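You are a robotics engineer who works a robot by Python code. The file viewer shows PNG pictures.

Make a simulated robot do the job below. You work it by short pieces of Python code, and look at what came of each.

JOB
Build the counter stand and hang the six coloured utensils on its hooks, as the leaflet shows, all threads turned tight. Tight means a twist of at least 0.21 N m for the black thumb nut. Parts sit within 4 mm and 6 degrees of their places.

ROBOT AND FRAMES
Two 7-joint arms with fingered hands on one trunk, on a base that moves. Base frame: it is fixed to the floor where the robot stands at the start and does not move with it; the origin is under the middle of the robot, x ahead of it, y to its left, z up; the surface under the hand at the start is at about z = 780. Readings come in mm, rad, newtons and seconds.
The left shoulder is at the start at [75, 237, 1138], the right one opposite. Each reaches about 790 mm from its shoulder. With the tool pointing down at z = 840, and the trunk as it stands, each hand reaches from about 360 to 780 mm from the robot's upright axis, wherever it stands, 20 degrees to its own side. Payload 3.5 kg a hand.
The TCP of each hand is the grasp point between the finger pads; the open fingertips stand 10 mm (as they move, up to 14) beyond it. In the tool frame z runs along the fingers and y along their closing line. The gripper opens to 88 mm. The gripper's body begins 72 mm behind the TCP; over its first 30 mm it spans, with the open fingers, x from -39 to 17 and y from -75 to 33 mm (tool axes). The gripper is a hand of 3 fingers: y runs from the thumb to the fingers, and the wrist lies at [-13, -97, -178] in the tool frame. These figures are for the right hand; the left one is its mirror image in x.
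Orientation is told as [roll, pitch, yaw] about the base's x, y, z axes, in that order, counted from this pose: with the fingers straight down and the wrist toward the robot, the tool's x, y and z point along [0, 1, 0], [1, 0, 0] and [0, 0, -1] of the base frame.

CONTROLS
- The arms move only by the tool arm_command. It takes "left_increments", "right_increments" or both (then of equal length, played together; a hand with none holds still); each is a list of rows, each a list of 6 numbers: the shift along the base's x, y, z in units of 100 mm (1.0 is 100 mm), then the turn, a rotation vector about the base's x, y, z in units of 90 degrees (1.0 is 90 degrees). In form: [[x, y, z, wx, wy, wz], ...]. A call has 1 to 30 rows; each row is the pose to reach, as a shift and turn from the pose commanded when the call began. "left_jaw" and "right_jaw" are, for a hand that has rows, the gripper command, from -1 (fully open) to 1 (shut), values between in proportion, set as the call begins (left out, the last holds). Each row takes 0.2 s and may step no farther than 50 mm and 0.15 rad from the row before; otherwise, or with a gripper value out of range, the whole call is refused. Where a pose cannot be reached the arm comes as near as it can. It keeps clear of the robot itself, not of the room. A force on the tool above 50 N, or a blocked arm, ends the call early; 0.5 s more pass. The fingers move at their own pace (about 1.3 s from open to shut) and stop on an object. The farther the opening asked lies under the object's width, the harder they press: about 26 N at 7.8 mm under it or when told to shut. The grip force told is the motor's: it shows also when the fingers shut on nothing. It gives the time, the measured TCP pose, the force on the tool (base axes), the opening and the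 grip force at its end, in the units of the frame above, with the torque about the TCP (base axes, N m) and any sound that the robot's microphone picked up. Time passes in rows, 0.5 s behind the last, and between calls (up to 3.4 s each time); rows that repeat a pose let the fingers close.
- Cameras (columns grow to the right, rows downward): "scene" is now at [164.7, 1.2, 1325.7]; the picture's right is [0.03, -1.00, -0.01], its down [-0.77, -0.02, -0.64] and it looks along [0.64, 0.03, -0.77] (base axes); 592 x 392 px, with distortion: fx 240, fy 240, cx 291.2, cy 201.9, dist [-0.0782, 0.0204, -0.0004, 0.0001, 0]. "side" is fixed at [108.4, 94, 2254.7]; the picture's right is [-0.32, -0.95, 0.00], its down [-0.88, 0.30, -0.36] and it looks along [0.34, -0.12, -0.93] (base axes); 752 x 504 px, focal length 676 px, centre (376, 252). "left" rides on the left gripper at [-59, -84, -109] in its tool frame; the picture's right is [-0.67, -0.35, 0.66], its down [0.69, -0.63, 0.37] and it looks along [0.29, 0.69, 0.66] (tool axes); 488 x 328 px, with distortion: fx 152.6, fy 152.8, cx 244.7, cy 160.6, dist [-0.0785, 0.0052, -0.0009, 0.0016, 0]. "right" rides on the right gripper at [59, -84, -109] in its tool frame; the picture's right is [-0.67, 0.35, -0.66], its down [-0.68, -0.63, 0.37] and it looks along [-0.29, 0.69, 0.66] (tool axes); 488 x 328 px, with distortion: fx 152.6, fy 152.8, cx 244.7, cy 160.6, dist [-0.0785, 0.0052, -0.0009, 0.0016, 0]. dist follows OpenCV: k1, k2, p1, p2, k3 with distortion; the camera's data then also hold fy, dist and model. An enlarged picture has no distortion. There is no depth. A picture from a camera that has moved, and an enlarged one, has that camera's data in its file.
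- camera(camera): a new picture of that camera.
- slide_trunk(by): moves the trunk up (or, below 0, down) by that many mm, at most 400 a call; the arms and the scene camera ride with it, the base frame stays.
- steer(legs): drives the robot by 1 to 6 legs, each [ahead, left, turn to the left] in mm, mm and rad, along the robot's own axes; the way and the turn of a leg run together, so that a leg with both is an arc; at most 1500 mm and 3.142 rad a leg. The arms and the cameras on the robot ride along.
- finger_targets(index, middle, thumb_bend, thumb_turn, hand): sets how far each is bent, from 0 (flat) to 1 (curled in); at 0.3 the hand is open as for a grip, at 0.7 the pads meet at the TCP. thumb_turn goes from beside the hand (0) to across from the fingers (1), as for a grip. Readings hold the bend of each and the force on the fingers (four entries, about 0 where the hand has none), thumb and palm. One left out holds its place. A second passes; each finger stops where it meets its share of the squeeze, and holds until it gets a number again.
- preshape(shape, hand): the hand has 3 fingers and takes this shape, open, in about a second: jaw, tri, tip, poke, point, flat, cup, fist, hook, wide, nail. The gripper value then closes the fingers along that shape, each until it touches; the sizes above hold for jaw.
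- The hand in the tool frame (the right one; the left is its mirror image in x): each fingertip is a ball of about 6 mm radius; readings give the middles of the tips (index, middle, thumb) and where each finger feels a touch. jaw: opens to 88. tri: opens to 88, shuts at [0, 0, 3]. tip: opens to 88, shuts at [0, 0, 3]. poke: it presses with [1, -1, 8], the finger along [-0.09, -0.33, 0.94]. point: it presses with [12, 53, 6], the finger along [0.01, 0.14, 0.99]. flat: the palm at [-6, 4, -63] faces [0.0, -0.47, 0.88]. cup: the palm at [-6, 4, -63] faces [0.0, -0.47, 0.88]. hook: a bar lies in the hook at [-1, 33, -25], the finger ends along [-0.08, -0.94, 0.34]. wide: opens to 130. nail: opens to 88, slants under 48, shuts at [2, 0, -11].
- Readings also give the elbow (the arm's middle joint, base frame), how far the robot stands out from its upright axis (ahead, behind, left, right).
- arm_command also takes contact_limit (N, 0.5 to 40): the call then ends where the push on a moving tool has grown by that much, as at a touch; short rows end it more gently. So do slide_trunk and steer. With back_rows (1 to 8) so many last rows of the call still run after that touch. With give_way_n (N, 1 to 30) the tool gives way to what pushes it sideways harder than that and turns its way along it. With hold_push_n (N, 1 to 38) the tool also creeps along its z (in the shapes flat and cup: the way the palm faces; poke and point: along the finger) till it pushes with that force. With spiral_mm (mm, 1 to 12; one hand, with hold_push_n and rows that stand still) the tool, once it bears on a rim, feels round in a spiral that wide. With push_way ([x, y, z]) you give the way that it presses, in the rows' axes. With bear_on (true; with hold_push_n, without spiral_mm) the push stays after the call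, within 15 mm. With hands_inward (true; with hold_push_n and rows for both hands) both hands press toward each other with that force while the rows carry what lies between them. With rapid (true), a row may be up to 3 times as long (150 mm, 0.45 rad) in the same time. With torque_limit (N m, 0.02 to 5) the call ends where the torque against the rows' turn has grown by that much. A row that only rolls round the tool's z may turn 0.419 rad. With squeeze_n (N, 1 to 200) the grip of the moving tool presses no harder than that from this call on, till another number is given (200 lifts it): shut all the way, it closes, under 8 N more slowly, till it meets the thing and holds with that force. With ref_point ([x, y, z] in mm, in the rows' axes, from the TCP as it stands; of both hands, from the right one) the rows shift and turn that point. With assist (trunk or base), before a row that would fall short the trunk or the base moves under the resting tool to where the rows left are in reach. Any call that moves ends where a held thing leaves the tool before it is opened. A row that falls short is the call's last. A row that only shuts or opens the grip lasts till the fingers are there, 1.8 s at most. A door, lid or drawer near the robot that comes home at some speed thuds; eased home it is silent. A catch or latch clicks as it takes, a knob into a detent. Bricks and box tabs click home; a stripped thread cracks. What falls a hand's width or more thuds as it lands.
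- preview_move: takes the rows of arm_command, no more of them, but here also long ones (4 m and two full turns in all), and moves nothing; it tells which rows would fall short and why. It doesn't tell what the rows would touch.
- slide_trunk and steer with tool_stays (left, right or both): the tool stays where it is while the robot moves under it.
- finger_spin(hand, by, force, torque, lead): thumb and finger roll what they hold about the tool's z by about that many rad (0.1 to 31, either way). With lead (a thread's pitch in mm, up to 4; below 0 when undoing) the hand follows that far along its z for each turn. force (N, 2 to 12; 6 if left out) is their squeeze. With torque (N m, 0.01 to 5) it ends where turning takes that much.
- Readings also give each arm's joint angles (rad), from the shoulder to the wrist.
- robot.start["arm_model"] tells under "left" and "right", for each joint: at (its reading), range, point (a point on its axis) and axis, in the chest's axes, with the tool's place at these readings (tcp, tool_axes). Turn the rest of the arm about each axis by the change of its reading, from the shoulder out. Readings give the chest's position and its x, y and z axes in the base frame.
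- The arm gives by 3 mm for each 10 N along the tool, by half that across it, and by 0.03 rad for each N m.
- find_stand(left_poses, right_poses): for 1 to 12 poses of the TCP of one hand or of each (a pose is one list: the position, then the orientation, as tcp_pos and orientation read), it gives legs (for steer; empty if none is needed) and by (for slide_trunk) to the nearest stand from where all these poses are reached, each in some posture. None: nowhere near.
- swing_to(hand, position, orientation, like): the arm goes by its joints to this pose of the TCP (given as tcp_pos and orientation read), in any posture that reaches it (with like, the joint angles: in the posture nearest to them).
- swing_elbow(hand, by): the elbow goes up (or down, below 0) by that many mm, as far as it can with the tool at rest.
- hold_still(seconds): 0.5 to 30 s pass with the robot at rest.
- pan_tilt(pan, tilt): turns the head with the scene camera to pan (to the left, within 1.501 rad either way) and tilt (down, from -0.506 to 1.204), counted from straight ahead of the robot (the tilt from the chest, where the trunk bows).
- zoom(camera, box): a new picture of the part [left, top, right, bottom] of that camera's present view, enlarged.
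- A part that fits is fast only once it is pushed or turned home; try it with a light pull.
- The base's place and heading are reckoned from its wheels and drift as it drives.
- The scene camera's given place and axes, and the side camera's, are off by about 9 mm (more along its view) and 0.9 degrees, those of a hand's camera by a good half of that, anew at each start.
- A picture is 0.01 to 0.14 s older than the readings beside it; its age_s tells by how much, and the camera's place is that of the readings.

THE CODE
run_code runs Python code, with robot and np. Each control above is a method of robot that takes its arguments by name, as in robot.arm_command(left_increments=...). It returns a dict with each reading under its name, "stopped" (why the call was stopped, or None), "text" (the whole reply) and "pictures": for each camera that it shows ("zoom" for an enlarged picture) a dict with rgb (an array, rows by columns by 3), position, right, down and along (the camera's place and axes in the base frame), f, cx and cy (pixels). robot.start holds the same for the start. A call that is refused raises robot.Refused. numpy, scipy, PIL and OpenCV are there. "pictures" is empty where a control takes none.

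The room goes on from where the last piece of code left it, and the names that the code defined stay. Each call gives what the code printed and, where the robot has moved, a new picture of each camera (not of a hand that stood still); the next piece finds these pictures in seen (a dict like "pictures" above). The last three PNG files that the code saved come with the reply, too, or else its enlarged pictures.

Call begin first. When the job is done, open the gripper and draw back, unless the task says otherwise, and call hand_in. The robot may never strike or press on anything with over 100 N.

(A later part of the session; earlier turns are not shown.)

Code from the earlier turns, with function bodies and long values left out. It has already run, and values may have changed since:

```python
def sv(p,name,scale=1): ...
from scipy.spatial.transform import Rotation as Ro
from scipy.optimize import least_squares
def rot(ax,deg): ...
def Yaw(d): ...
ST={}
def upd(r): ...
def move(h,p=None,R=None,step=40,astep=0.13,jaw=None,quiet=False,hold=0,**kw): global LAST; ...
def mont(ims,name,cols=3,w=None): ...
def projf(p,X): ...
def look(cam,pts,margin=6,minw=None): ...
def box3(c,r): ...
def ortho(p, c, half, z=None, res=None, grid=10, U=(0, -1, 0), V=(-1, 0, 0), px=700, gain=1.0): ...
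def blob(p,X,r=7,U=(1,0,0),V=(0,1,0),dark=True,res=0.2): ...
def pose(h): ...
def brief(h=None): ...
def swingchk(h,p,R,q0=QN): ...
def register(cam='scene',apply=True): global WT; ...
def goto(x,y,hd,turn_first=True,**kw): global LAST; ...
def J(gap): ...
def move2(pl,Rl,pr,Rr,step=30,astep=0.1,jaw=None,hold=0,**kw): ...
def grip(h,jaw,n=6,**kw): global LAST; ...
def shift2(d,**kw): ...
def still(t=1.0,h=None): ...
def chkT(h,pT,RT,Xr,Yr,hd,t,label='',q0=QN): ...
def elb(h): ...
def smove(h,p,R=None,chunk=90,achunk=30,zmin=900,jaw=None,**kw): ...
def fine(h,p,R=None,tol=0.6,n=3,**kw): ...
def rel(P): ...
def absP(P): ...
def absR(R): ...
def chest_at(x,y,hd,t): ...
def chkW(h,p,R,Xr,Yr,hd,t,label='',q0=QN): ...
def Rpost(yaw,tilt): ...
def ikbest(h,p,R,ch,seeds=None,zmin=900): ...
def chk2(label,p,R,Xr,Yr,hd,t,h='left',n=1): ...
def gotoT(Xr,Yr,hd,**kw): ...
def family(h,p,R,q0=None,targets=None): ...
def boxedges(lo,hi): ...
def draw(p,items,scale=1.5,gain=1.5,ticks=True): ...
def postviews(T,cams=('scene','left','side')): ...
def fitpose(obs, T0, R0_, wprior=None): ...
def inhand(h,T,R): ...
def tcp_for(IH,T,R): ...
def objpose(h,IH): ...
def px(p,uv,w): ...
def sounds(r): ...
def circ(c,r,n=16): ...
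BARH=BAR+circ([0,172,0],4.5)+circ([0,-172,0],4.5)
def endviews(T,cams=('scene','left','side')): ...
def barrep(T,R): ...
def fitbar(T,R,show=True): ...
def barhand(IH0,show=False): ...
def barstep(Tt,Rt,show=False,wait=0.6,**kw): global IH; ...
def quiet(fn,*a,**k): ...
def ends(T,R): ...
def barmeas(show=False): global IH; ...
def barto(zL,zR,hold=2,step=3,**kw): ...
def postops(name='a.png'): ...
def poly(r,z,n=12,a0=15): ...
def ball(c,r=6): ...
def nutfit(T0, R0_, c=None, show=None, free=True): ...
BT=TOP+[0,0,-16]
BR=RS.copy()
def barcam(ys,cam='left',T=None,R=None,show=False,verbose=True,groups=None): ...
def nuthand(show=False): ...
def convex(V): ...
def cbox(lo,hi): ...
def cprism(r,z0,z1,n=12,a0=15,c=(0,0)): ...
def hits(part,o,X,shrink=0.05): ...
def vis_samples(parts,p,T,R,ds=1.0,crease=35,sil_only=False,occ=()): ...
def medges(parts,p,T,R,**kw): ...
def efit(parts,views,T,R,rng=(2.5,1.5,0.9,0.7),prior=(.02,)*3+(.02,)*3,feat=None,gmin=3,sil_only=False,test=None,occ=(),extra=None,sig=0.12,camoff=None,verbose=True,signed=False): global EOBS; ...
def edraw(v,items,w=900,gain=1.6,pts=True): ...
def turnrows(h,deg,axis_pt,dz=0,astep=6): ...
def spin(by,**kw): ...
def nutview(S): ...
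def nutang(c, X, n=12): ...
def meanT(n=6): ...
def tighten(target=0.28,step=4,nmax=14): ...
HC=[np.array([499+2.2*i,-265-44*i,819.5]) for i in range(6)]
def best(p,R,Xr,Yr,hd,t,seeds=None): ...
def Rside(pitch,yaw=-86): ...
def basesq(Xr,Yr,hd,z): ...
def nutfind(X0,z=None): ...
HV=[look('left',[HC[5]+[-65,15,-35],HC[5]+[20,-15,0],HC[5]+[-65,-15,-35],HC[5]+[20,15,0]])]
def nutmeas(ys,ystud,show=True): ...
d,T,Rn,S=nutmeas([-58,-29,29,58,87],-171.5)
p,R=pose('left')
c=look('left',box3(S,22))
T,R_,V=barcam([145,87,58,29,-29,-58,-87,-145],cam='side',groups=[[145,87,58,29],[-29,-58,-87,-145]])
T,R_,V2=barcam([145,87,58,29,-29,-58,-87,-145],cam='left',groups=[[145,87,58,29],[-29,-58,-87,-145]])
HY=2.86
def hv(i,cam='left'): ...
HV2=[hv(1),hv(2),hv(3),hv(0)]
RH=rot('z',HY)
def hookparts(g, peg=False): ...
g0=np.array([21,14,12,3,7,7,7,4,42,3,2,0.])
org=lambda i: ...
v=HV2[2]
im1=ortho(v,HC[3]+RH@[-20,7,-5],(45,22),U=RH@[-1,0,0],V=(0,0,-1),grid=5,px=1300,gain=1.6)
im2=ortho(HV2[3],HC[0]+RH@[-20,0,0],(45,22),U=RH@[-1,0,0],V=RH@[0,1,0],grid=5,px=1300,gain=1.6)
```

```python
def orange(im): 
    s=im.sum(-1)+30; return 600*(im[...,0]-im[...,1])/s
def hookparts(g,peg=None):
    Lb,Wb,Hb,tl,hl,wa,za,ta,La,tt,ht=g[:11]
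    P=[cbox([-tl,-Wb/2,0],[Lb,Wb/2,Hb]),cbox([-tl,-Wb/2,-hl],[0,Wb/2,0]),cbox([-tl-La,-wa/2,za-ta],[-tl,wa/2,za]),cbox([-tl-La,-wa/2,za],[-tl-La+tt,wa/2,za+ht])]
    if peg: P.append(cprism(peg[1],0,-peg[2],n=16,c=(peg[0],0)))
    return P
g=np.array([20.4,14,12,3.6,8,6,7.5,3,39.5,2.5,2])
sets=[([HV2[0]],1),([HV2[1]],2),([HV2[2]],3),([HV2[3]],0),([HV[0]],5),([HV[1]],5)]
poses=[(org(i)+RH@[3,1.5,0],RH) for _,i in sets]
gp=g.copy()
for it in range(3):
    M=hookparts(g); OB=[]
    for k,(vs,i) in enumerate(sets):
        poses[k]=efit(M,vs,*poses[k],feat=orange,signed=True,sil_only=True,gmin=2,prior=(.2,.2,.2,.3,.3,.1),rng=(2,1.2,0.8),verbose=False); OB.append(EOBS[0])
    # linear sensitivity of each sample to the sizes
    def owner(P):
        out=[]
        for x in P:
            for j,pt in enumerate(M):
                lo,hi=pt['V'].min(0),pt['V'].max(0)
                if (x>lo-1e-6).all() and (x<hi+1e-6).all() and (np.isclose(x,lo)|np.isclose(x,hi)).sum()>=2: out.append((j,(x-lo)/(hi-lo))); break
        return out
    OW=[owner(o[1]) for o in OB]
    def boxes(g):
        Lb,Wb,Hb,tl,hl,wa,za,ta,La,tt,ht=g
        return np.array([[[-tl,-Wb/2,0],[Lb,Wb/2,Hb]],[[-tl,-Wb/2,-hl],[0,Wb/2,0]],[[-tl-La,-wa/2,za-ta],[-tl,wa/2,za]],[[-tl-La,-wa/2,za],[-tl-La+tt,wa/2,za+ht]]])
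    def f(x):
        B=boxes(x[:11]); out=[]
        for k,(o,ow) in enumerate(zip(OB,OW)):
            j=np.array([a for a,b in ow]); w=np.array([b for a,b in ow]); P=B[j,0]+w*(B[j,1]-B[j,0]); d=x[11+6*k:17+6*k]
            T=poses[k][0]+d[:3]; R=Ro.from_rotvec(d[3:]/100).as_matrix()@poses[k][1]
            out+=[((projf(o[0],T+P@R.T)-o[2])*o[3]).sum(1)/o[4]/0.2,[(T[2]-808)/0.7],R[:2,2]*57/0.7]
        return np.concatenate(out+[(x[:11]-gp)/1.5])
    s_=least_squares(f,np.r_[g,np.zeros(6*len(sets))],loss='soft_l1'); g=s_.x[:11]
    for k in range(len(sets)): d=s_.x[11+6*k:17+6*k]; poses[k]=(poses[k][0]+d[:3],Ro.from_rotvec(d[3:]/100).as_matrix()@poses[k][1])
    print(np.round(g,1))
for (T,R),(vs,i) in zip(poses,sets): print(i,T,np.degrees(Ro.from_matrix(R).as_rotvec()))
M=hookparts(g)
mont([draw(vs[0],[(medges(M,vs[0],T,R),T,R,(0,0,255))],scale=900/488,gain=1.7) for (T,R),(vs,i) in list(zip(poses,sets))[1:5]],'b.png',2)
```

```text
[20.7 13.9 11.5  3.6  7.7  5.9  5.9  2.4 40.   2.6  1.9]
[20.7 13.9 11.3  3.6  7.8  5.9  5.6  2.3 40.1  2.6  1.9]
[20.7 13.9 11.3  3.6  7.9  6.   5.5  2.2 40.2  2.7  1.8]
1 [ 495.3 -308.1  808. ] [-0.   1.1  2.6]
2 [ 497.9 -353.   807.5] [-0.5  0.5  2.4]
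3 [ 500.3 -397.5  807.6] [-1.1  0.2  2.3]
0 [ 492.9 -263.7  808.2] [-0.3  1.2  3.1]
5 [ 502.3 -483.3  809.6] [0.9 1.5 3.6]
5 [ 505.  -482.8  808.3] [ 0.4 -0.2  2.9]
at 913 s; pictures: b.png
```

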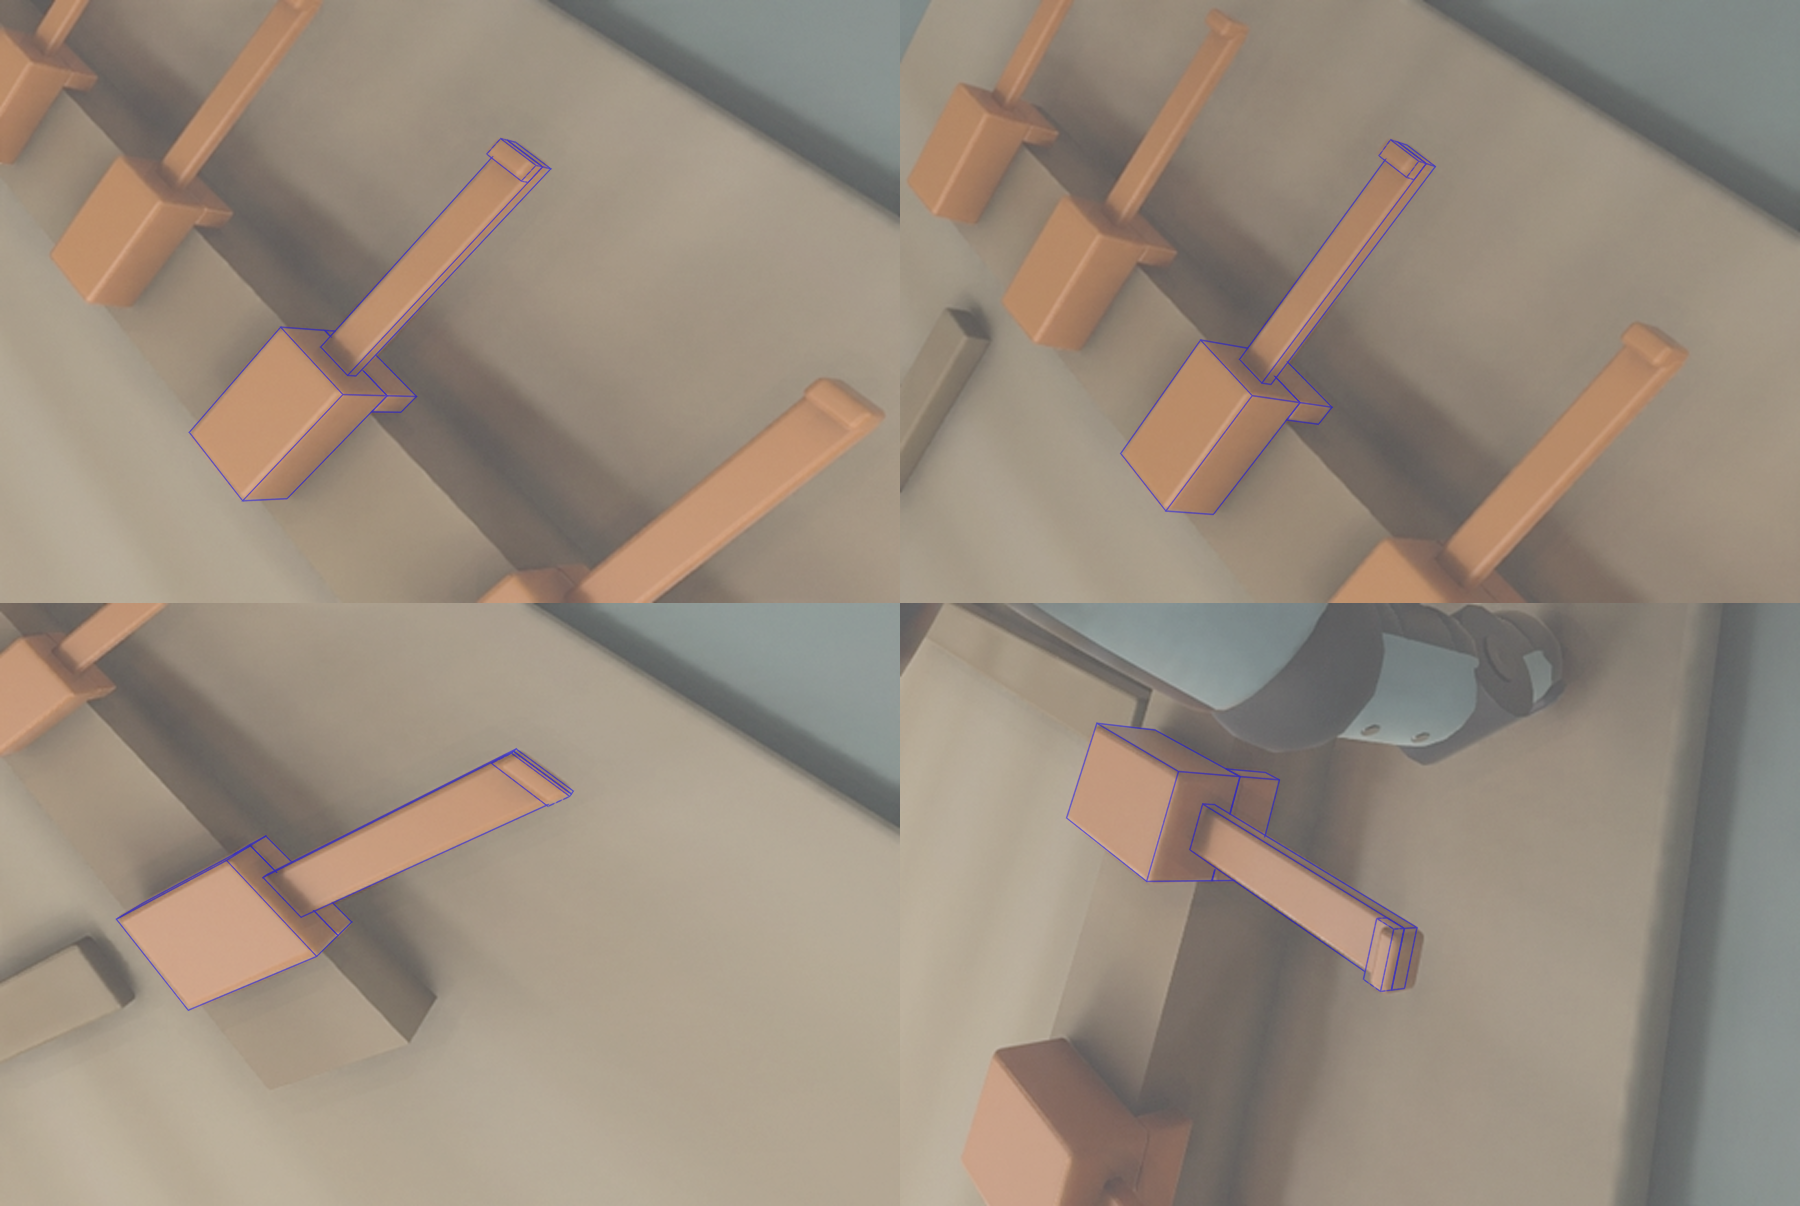

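```python
HG=np.array([20.7,13.9,11.4,3.6,7.9,6.0,5.7,2.6,40.2,2.7,1.8]); HM=hookparts(HG)
HO=[np.array([492.9,-263.7,808])+RH@[0,-44.3*i,0] for i in range(6)]
PIT=20
def isor(q): return (q[:,0]-q[:,1])/(q.sum(1)+30)>0.085
def hookfit(T,R,cam='left',M=None,prior=(.2,.2,.2,.3,.3,.1),rng=(3,2,1.2,0.8),v=None,verbose=True,**kw):
    M=M or HM
    v=v or look(cam,[T+R@[x,y,z] for x in(-48,25) for y in(-10,10) for z in(-18,14)],4)
    T,R=efit(M,[v],T,R,feat=orange,signed=True,sil_only=True,gmin=2,prior=prior,rng=rng,test=isor,verbose=verbose,**kw)
    return T,R,v
def contact(): 
    p,R=pose('left'); return p+R@[0,0,3]
def hookpose_tcp(T,R,xg=10,zg=8.3,pit=PIT):
    ya=np.degrees(np.arctan2(R[1,0],R[0,0])); Q=Rside(pit,ya-90); return T+R@[xg,0,zg]-Q@[0,0,3],Q
p,R=pose('left')
upd(robot.slide_trunk(by=50,tool_stays='left')); brief('left'); print(ST['chest position'])
i=3
tp,Q=hookpose_tcp(HO[i],RH)
smove('left',tp+[0,0,22],Q,jaw=J(32))
T,R,v=hookfit(HO[i],RH,prior=(.2,.2,1.5,1,1,.3)); print(T,np.degrees(Ro.from_matrix(R).as_rotvec()))
im1=edraw(v,[(HM,T,R,(0,255,0))])
tp,Q=hookpose_tcp(T,RH)
move('left',tp,Q,step=5,contact_limit=3,quiet=True); fine('left',tp,Q,contact_limit=3)
T,R,v=hookfit(T,RH,prior=(.2,.2,1.5,1,1,.3)); print(T,'contact in hook frame',RH.T@(contact()-T))
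mont([im1,edraw(v,[(HM,T,R,(0,255,0))]),draw(look('scene',box3(T,35)),[],scale=1.5),draw(look('side',box3(T,35)),[],scale=1.2)],'a.png',2)
```

```text
left: p=[ 514.3 -354.8  896.4] rpy=[ 19.9   0.2 -87.5] F=[-0.3  0.3 -0.3] T=[-0.02, -0.02, 0.01] gap=31.3 grip=0.1 el=[ 410.   19. 1101.] q=[-0.42, 0.69, -0.32, 2.24, 0.46, -1.04, 0.18]
[103.6, -270.9, 1321.3]
left: p=[ 505.8 -396.8  842.8] rpy=[ 19.9   0.2 -87.5] F=[ 0.  -0.2  0.3] T=[0.0, -0.04, 0.02] gap=30.2 grip=0.0 el=[ 397.  -24. 1064.] q=[-0.3, 0.55, -0.42, 2.01, 0.33, -0.96, 0.15]
 efit n [159] med 0.07 inl 0.96 sd [0.2 0.2 0.3 0.6 0.4 0.3]
[ 500.  -397.9  808.3] [-0.2 -0.8  3.2]
STOPPED stopped in row 5 (left hand): the force on the tool changed by as much as was asked; the commanded pose now lies on the row's line, as far along as the tool got
STOPPED stopped in row 1 (left hand): the force on the tool changed by as much as was asked; the commanded pose now lies on the row's line, as far along as the tool got
left: p=[ 510.8 -397.4  821. ] rpy=[ 20.1  -0.1 -86.9] F=[-0.1 -0.5  1.3] T=[-0.03, 0.02, 0.04] gap=31.6 grip=0.1 el=[ 399.  -30. 1058.] q=[-0.29, 0.53, -0.43, 1.93, 0.28, -0.87, 0.13]
STOPPED: stopped in row 1 (left hand): the force on the tool changed by as much as was asked; the commanded pose now lies on the row's line, as far along as the tool got
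 efit n [167] med 0.07 inl 0.98 sd [0.2 0.2 0.2 0.5 0.3 0.3]
[ 500.5 -396.6  808.9] contact in hook frame [11.3 -1.3  9.3]
at 919 s; pictures: scene, right, left, side, a.png
```

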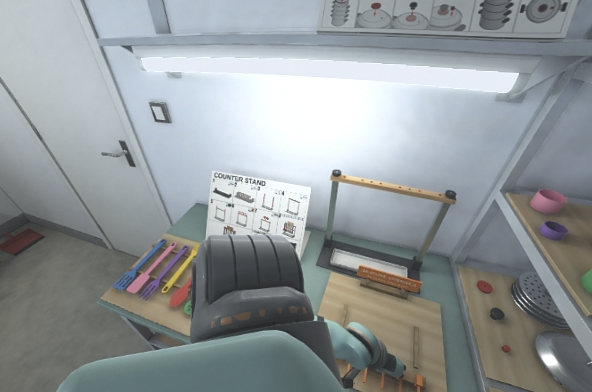

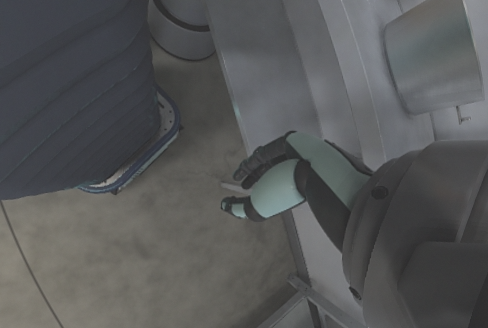

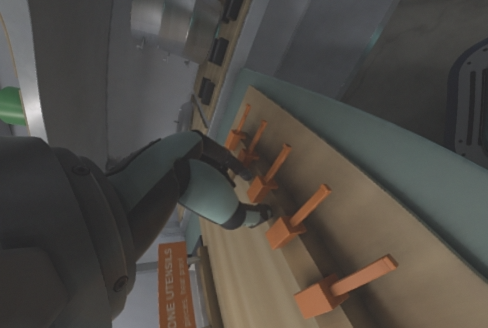

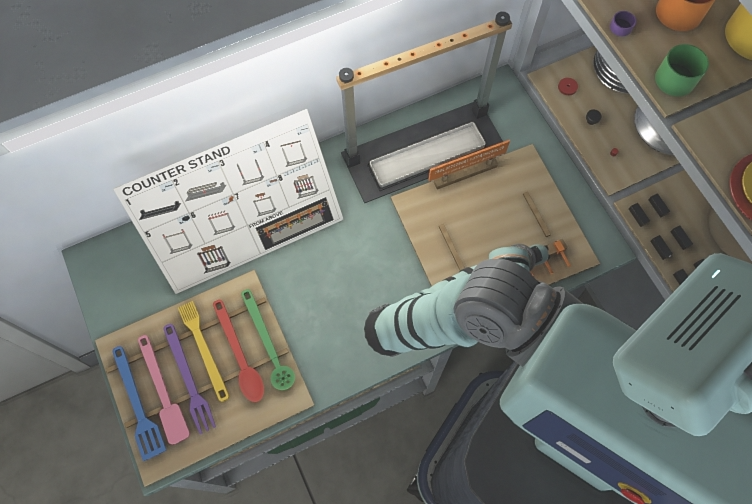

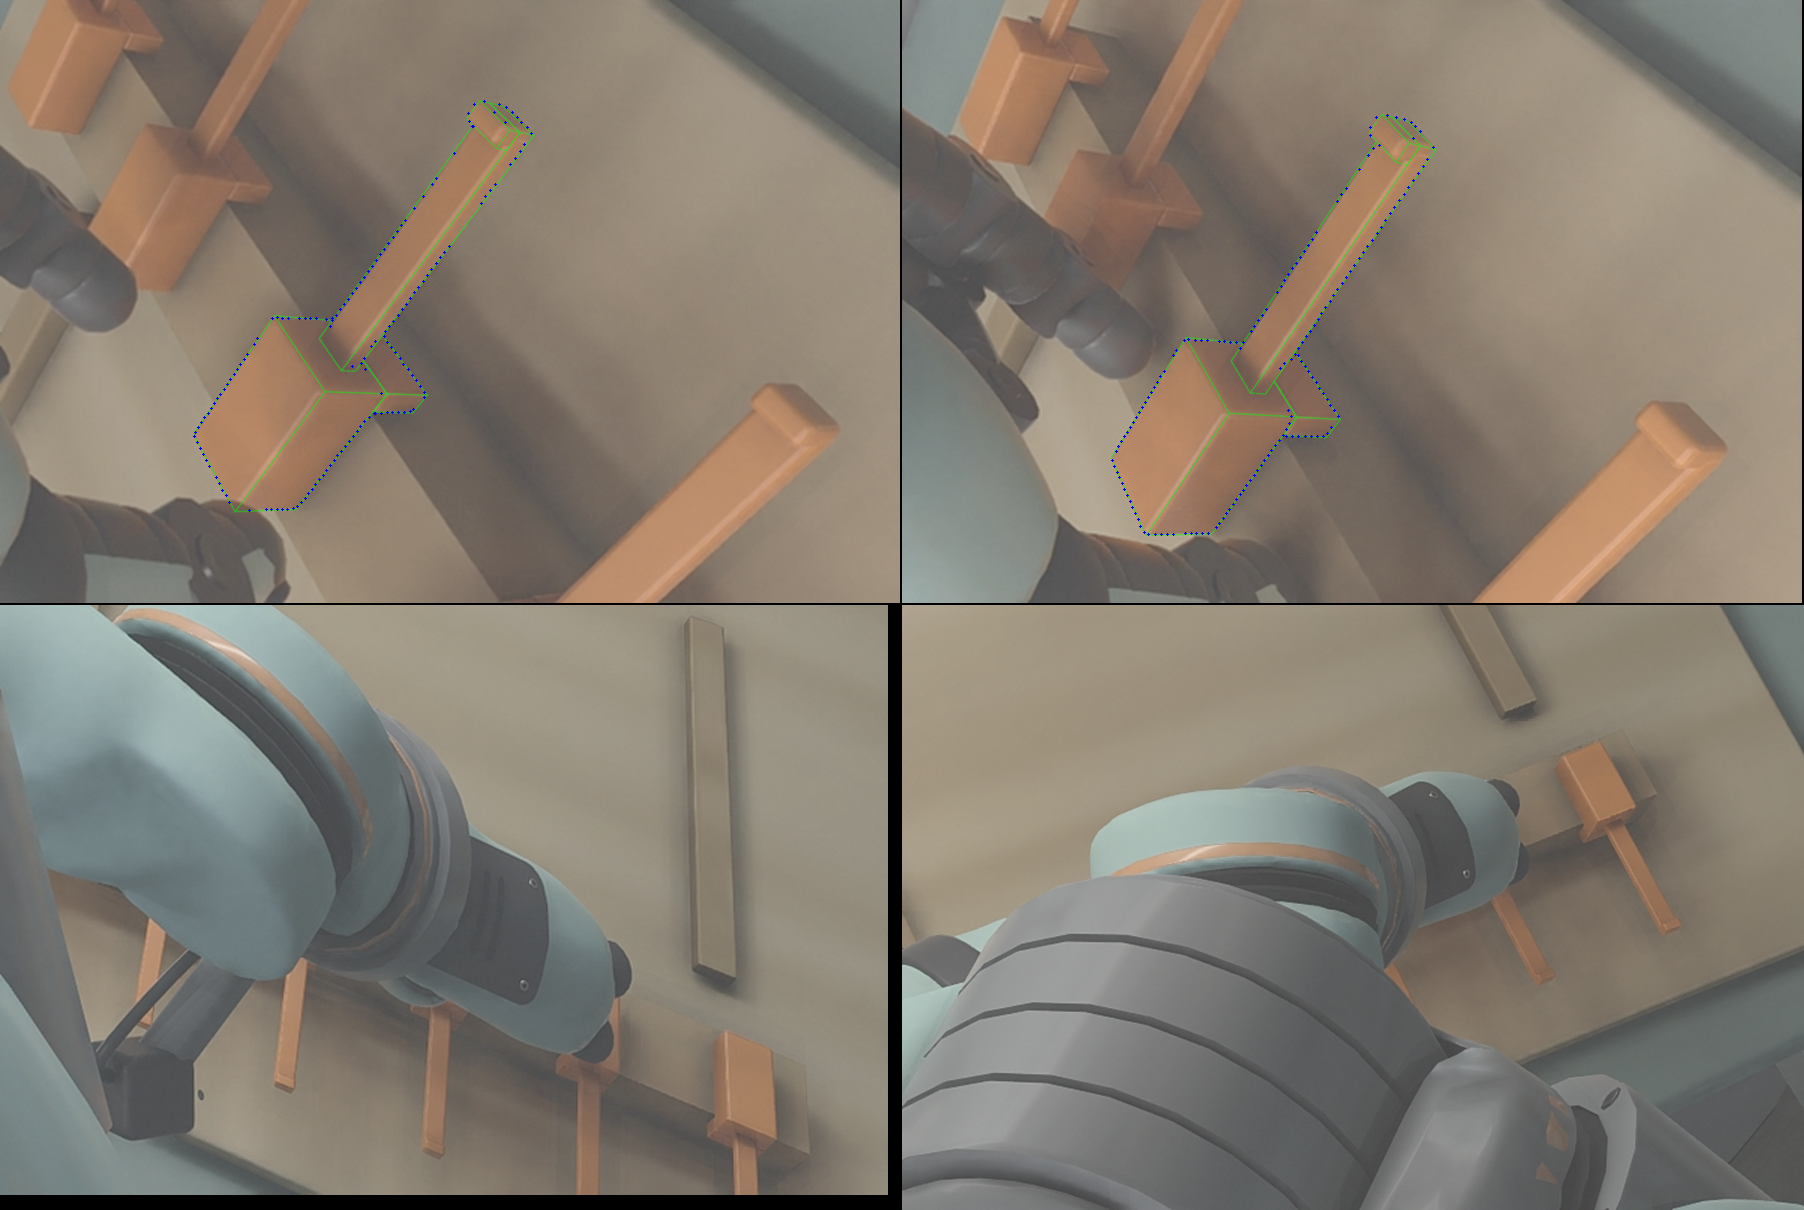

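```python
grip('left',1,n=8,squeeze_n=10)
T,R,v=hookfit(T,RH,prior=(.2,.2,.5,.3,.3,.3)); p,Q=pose('left')
print(T,np.degrees(Ro.from_matrix(R).as_rotvec()))
def rep(T,R):
    p,Q=pose('left')
    print(' tips in hook frame',[ (R.T@(p+Q@np.array(t)-T)).round(1).tolist() for t in (ST['left_fingertips'][0],ST['left_fingertips'][2])],'touch',[(R.T@(p+Q@np.array(t)-T)).round(1).tolist() for t in ST['left_touch'] if t is not None],'F',ST['left_wrist_force'],'grip',ST['left_grip_force'])
rep(T,R); HIH=inhand('left',T,R); im1=edraw(v,[(HM,T,R,(0,255,0))])
move('left',p+[0,0,7],Q,step=2,contact_limit=4)
T,R,v=hookfit(*objpose('left',HIH),prior=(.3,.3,.3,.1,.1,.1)); print(T,np.degrees(Ro.from_matrix(R).as_rotvec())); rep(T,R)
mont([im1,edraw(v,[(HM,T,R,(0,255,0))])],'a.png',2)
```

```text
left: p=[ 510.6 -397.4  821.4] rpy=[ 20.1  -0.1 -86.9] F=[-1.   0.1  2.2] T=[-0.01, -0.03, -0.01] gap=6.1 grip=4.4 el=[ 399.  -30. 1058.] q=[-0.29, 0.53, -0.43, 1.93, 0.28, -0.88, 0.13]
   tips [[-1.5, 8.3, 3.8], [6.7, -1.6, -46.3], [0.3, -13.5, 3.5]] ff [6.7, 0.0, 0.0, 0.1, 4.9, 0.0] [('left_touch', [[-1.5, 4.8, 5.0], None, [0.7, -9.1, 3.0]])]
 efit n [121] med 0.08 inl 0.98 sd [0.3 0.3 0.3 0.7 0.4 0.3]
[ 500.3 -395.4  809.1] [-0.5 -0.8  1.9]
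 tips in hook frame [[10.5, -10.8, 8.0], [11.6, 11.1, 9.1]] touch [[10.8, -7.2, 6.9], [11.9, 6.7, 9.6]] F [-1.0, 0.1, 2.2] grip 4.4
left: p=[ 510.1 -397.   828.3] rpy=[ 20.1   0.  -86.9] F=[ 0.   0.  -0.3] T=[-0.07, -0.01, -0.02] gap=7.2 grip=4.7 el=[ 402.  -26. 1061.] q=[-0.29, 0.53, -0.42, 1.96, 0.29, -0.9, 0.14]
 efit n [138] med 0.08 inl 0.97 sd [0.2 0.2 0.3 0.7 0.4 0.3]
[ 501.3 -397.8  813.8] [ 0.4 -1.6  4.2]
 tips in hook frame [[9.6, -9.1, 10.7], [9.8, 13.5, 12.6]] touch [[9.2, -5.3, 9.7], [9.3, 9.7, 11.9]] F [0.0, 0.0, -0.3] grip 4.7
at 922 s; pictures: scene, left, side, a.png
```

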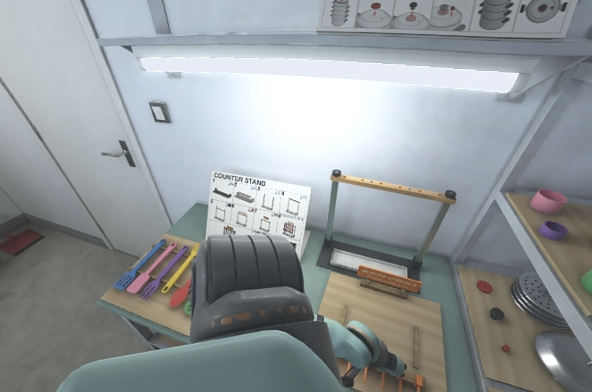

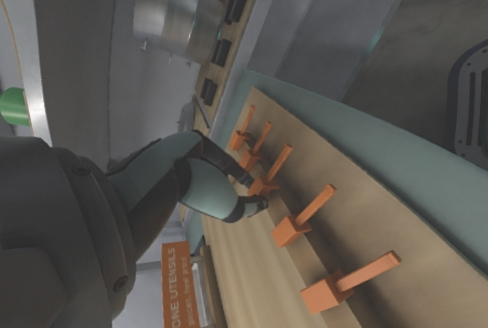

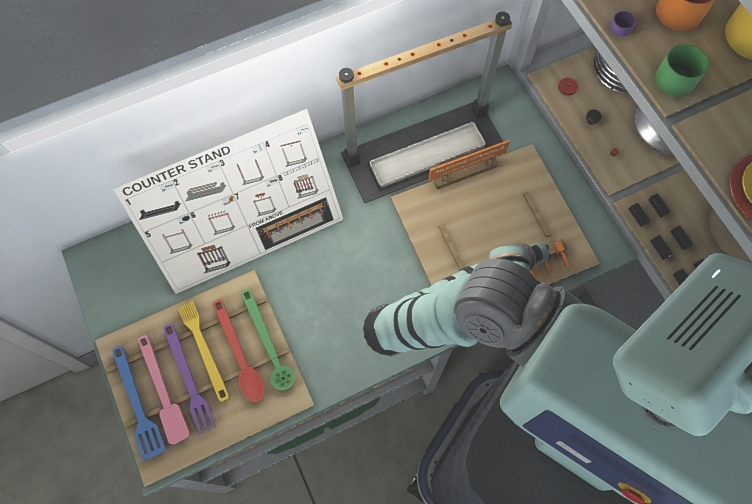

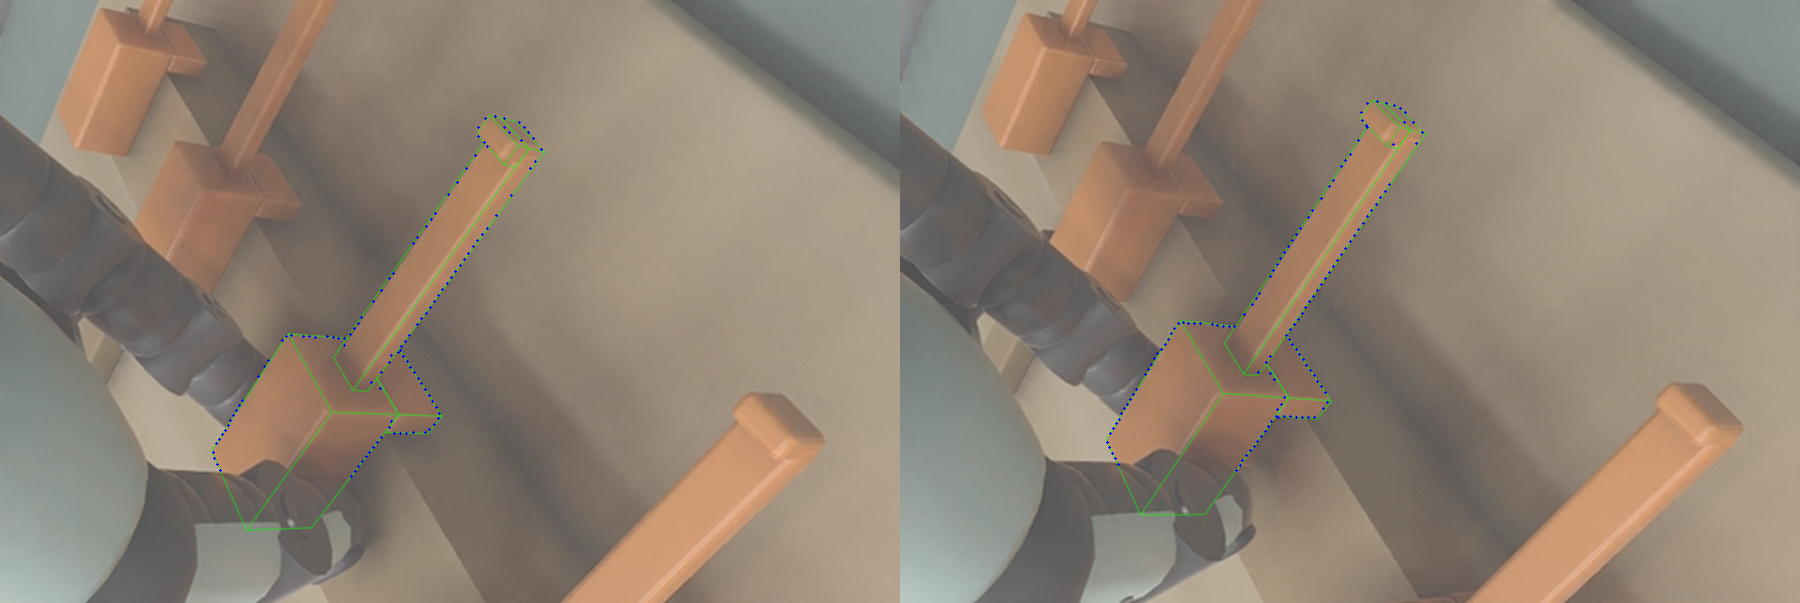

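```python
grip('left',1,n=6,squeeze_n=9)
T,R,v=hookfit(T,R,prior=(.3,.3,.3,.1,.1,.1)); print(T,np.degrees(Ro.from_matrix(R).as_rotvec())); rep(T,R); HIH=inhand('left',T,R)
im1=edraw(v,[(HM,T,R,(0,255,0))])
p,Q=pose('left'); move('left',p+[0,0,12],Q,step=3,contact_limit=4)
T,R,v=hookfit(*objpose('left',HIH),prior=(.3,.3,.3,.1,.1,.1)); print(T,np.degrees(Ro.from_matrix(R).as_rotvec())); rep(T,R); HIH=inhand('left',T,R)
mont([im1,edraw(v,[(HM,T,R,(0,255,0))])],'a.png',2)
```

```text
left: p=[ 509.9 -397.   828.5] rpy=[ 20.1  -0.1 -86.9] F=[ 0.3 -0.3 -0.3] T=[0.01, 0.02, 0.02] gap=5.8 grip=4.0 el=[ 399.  -26. 1061.] q=[-0.29, 0.53, -0.42, 1.96, 0.29, -0.9, 0.14]
   tips [[-0.7, 9.3, 3.6], [7.3, -2.3, -46.9], [-1.2, -13.4, 2.7]] ff [4.4, 0.0, 0.1, 0.0, 4.2, 0.1] [('left_touch', [[-1.0, 5.5, 4.0], None, [-1.7, -8.4, 3.6]])]
 efit n [132] med 0.08 inl 0.99 sd [0.2 0.2 0.3 0.7 0.3 0.3]
[ 501.4 -397.5  813.7] [-0.7 -1.3  3.1]
 tips in hook frame [[9.4, -9.4, 10.9], [8.6, 13.2, 11.8]] touch [[9.2, -5.6, 10.4], [8.4, 8.3, 10.7]] F [0.3, -0.3, -0.3] grip 4.0
left: p=[ 511.5 -397.5  838.9] rpy=[ 20.1   0.  -86.9] F=[-1.  -0.9 -0.4] T=[-0.03, 0.02, 0.0] gap=5.8 grip=3.8 el=[ 403.  -25. 1066.] q=[-0.29, 0.55, -0.41, 2.0, 0.32, -0.94, 0.15]
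 efit n [142] med 0.07 inl 0.95 sd [0.2 0.2 0.3 0.6 0.4 0.3]
[ 501.5 -397.7  824.5] [ 0.1 -2.   3. ]
 tips in hook frame [[11.0, -9.7, 10.4], [10.9, 13.6, 11.4]] touch [[11.2, -5.9, 10.1], [11.3, 8.4, 11.1]] F [-1.0, -0.9, -0.4] grip 3.8
at 924 s; pictures: scene, left, side, a.png
```

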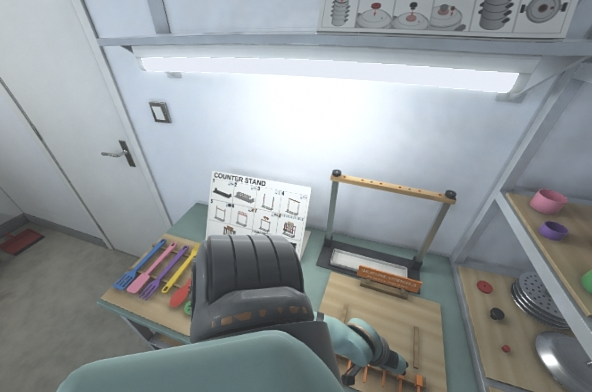

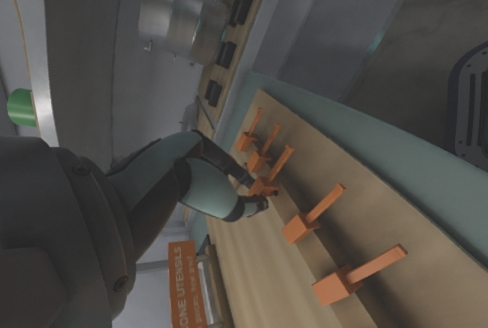

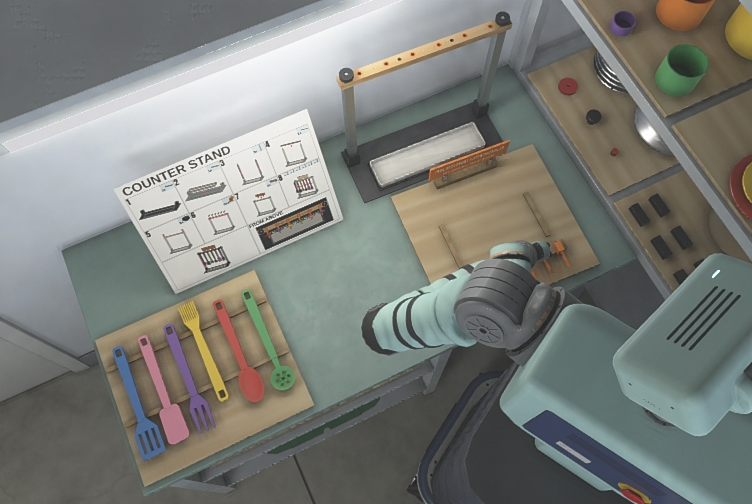

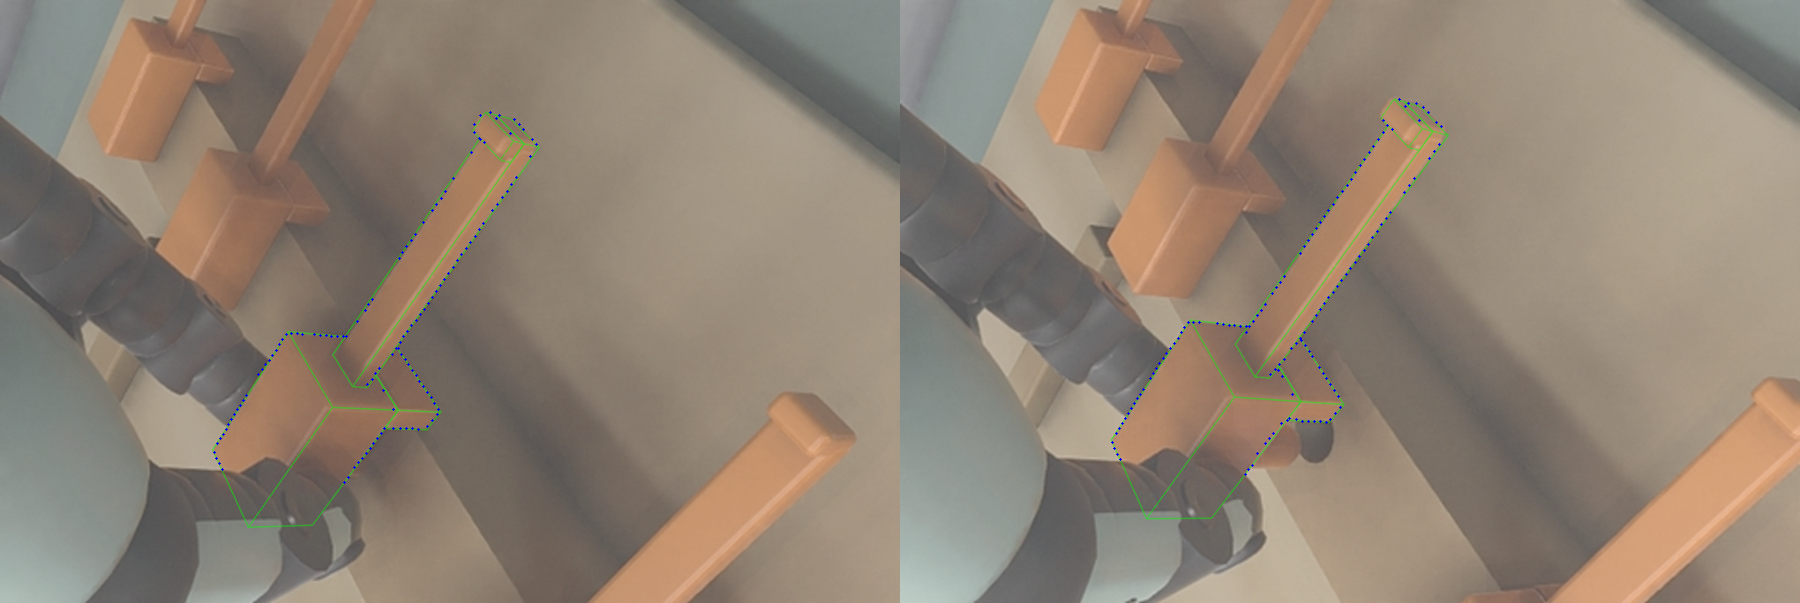

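```python
v=look('left',box3(T+R@[12,0,-8],14))
uvh,Xh,dh=blob(v,np.array([T[0]+12,T[1]+1.5,808]),r=5.5); print('hole',Xh,dh,'in hook frame',R.T@(Xh-T))
ims=[edraw(v,[(hookparts(HG,(px_,3.4,L)),T,R,(0,255,0)),(circ([0,0,0],3.75),Xh,np.eye(3),(255,0,0))],pts=False) for px_,L in((12.3,10),(12.3,12))]
mont(ims,'a.png',2)
```

```text
hole [ 512.4 -396.2  808. ] 7.172090183991036 in hook frame [ 10.4   0.9 -16.9]
at 924 s; pictures: a.png
```

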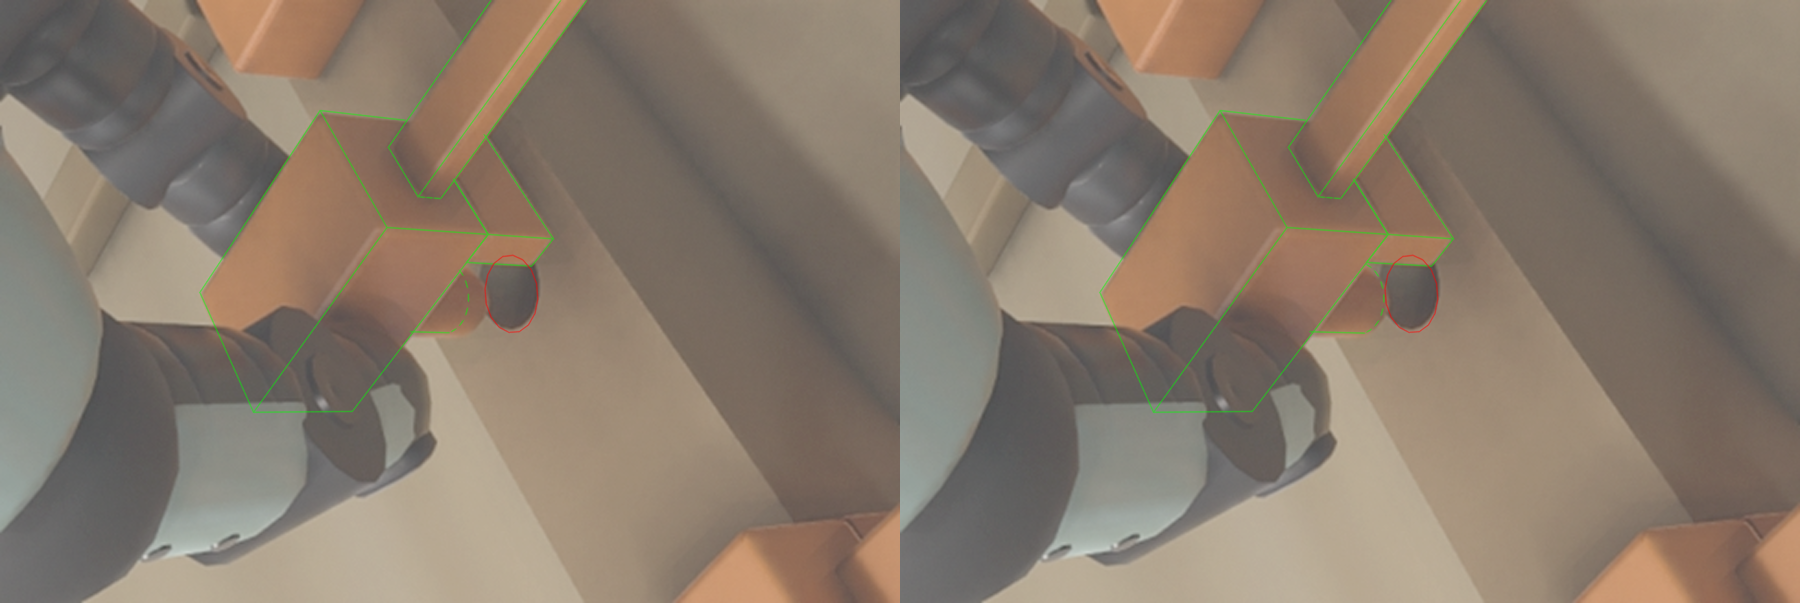

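```python
HMP=hookparts(HG,(12.4,3.5,12.3))
p,Q=pose('left')
move('left',p+[-1.2,0.4,-7],Q,step=1.5,contact_limit=2.5)
T,R,v=hookfit(*objpose('left',HIH),prior=(.3,.3,.3,.1,.1,.1)); print(T,np.degrees(Ro.from_matrix(R).as_rotvec())); rep(T,R)
im1=edraw(v,[(HMP,T,R,(0,255,0))])
if not ST['stopped']:
    p,Q=pose('left'); move('left',[p[0],p[1],822],Q,step=2,contact_limit=2.5)
T,R,v=hookfit(*objpose('left',HIH),prior=(.3,.3,.3,.1,.1,.1)); print(T,np.degrees(Ro.from_matrix(R).as_rotvec())); rep(T,R)
mont([im1,edraw(v,[(HMP,T,R,(0,255,0))])],'a.png',2)
```

```text
left: p=[ 509.6 -397.6  833. ] rpy=[ 20.1  -0.1 -86.9] F=[-0.8 -0.4  0.9] T=[0.0, -0.03, -0.03] gap=5.8 grip=4.0 el=[ 401.  -29. 1065.] q=[-0.29, 0.54, -0.42, 1.98, 0.3, -0.92, 0.14]
 efit n [128] med 0.08 inl 0.96 sd [0.3 0.3 0.3 0.7 0.4 0.3]
[ 500.4 -395.4  818.7] [-0.9 -2.4  2.8]
 tips in hook frame [[10.1, -12.2, 10.1], [9.9, 11.1, 11.5]] touch [[9.7, -7.5, 10.2], [10.3, 5.5, 11.3]] F [-0.8, -0.4, 0.9] grip 4.0
left: p=[ 509.7 -396.3  823.9] rpy=[ 20.1  -0.1 -86.9] F=[ 0.1 -2.4  0.1] T=[-0.05, 0.0, 0.03] gap=8.2 grip=4.0 el=[ 397.  -30. 1062.] q=[-0.29, 0.53, -0.43, 1.94, 0.28, -0.88, 0.13]
 efit n [127] med 0.08 inl 0.98 sd [0.2 0.2 0.3 0.7 0.3 0.3]
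[ 499.7 -397.2  810. ] [-1.1 -0.6  3.9]
 tips in hook frame [[10.6, -9.3, 10.0], [10.6, 12.5, 12.1]] touch [[10.7, -6.0, 10.1], [11.1, 7.8, 11.4]] F [0.1, -2.4, 0.1] grip 4.0
at 927 s; pictures: scene, left, side, a.png
```

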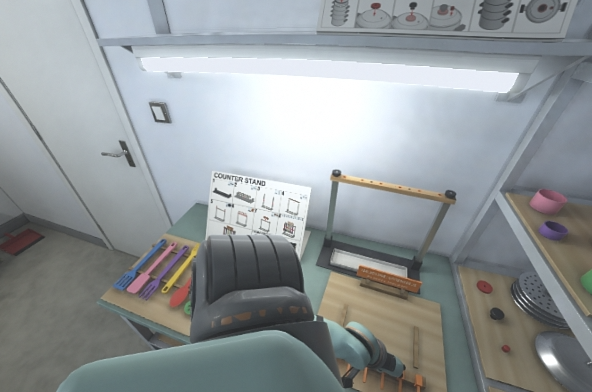

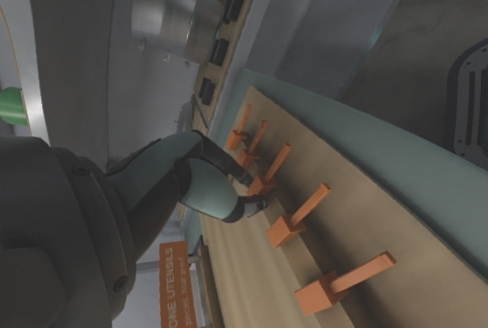

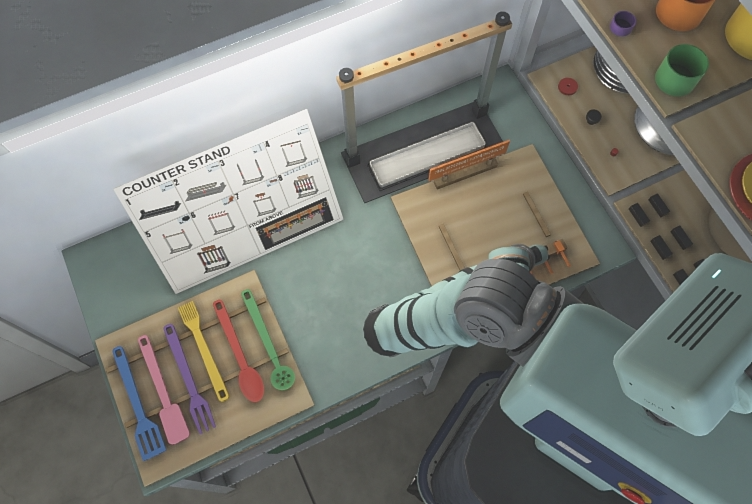

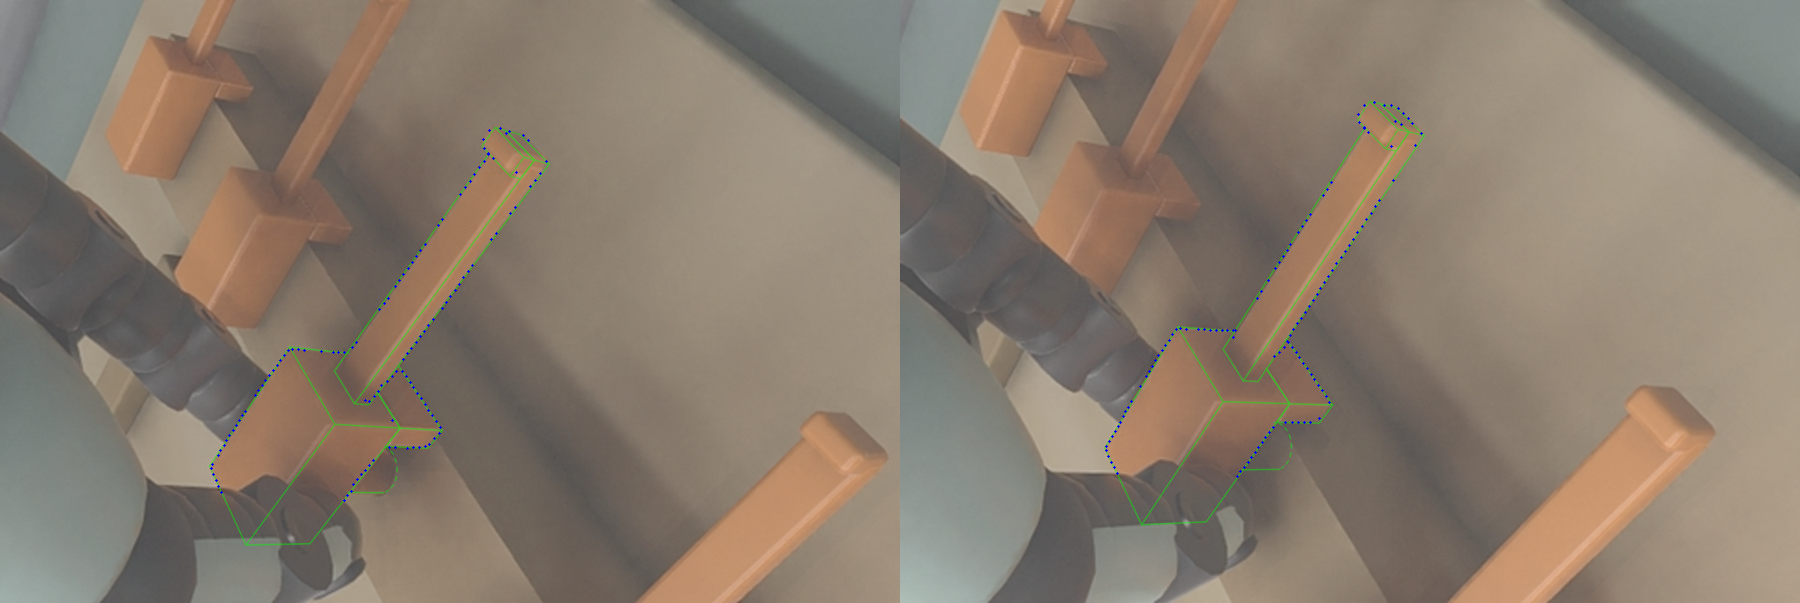

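```python
grip('left',J(26),n=5)
p,Q=pose('left'); T0=HO[3]+[0.4,-0.5,0]
move('left',p+[0,0,3],Q,step=3,quiet=True)
tp,Q=hookpose_tcp(T0,RH,xg=-15,zg=3.3)
move('left',[tp[0],tp[1],p[2]+3],Q,step=8,contact_limit=3,quiet=True)
move('left',tp,Q,step=4,contact_limit=3,quiet=True); fine('left',tp,Q,contact_limit=3)
T,R,v=hookfit(T0,RH,prior=(.2,.2,1.,1,1,.3)); print(T,'contact in hook frame',RH.T@(contact()-T))
sv({'rgb':edraw(v,[(HM,T,R,(0,255,0))])},'a.png')
```

```text
left: p=[ 511.  -396.5  822.1] rpy=[ 20.1   0.  -86.9] F=[0.1 1.2 0.3] T=[-0.03, -0.02, 0.03] gap=27.2 grip=0.1 el=[ 398.  -32. 1063.] q=[-0.29, 0.53, -0.43, 1.94, 0.28, -0.88, 0.13]
   tips [[0.2, 19.3, 3.0], [8.3, -3.3, -40.3], [0.1, -19.4, 2.0]] ff [0.0, 0.0, 0.0, 0.1, 0.0, 0.0] []
left: p=[ 482.8 -397.6  813.2] rpy=[ 19.9   0.3 -86.9] F=[-0.3 -0.6  0.4] T=[-0.01, -0.03, -0.02] gap=27.2 grip=0.1 el=[ 375.  -30. 1057.] q=[-0.33, 0.46, -0.46, 1.94, 0.2, -0.88, 0.14]
 efit n [100] med 0.05 inl 0.98 sd [0.6 0.5 0.5 1.  0.3 0.3]
[ 499.6 -396.6  808.1] contact in hook frame [-15.7  -0.2   2.3]
at 934 s; pictures: scene, left, side, a.png
```

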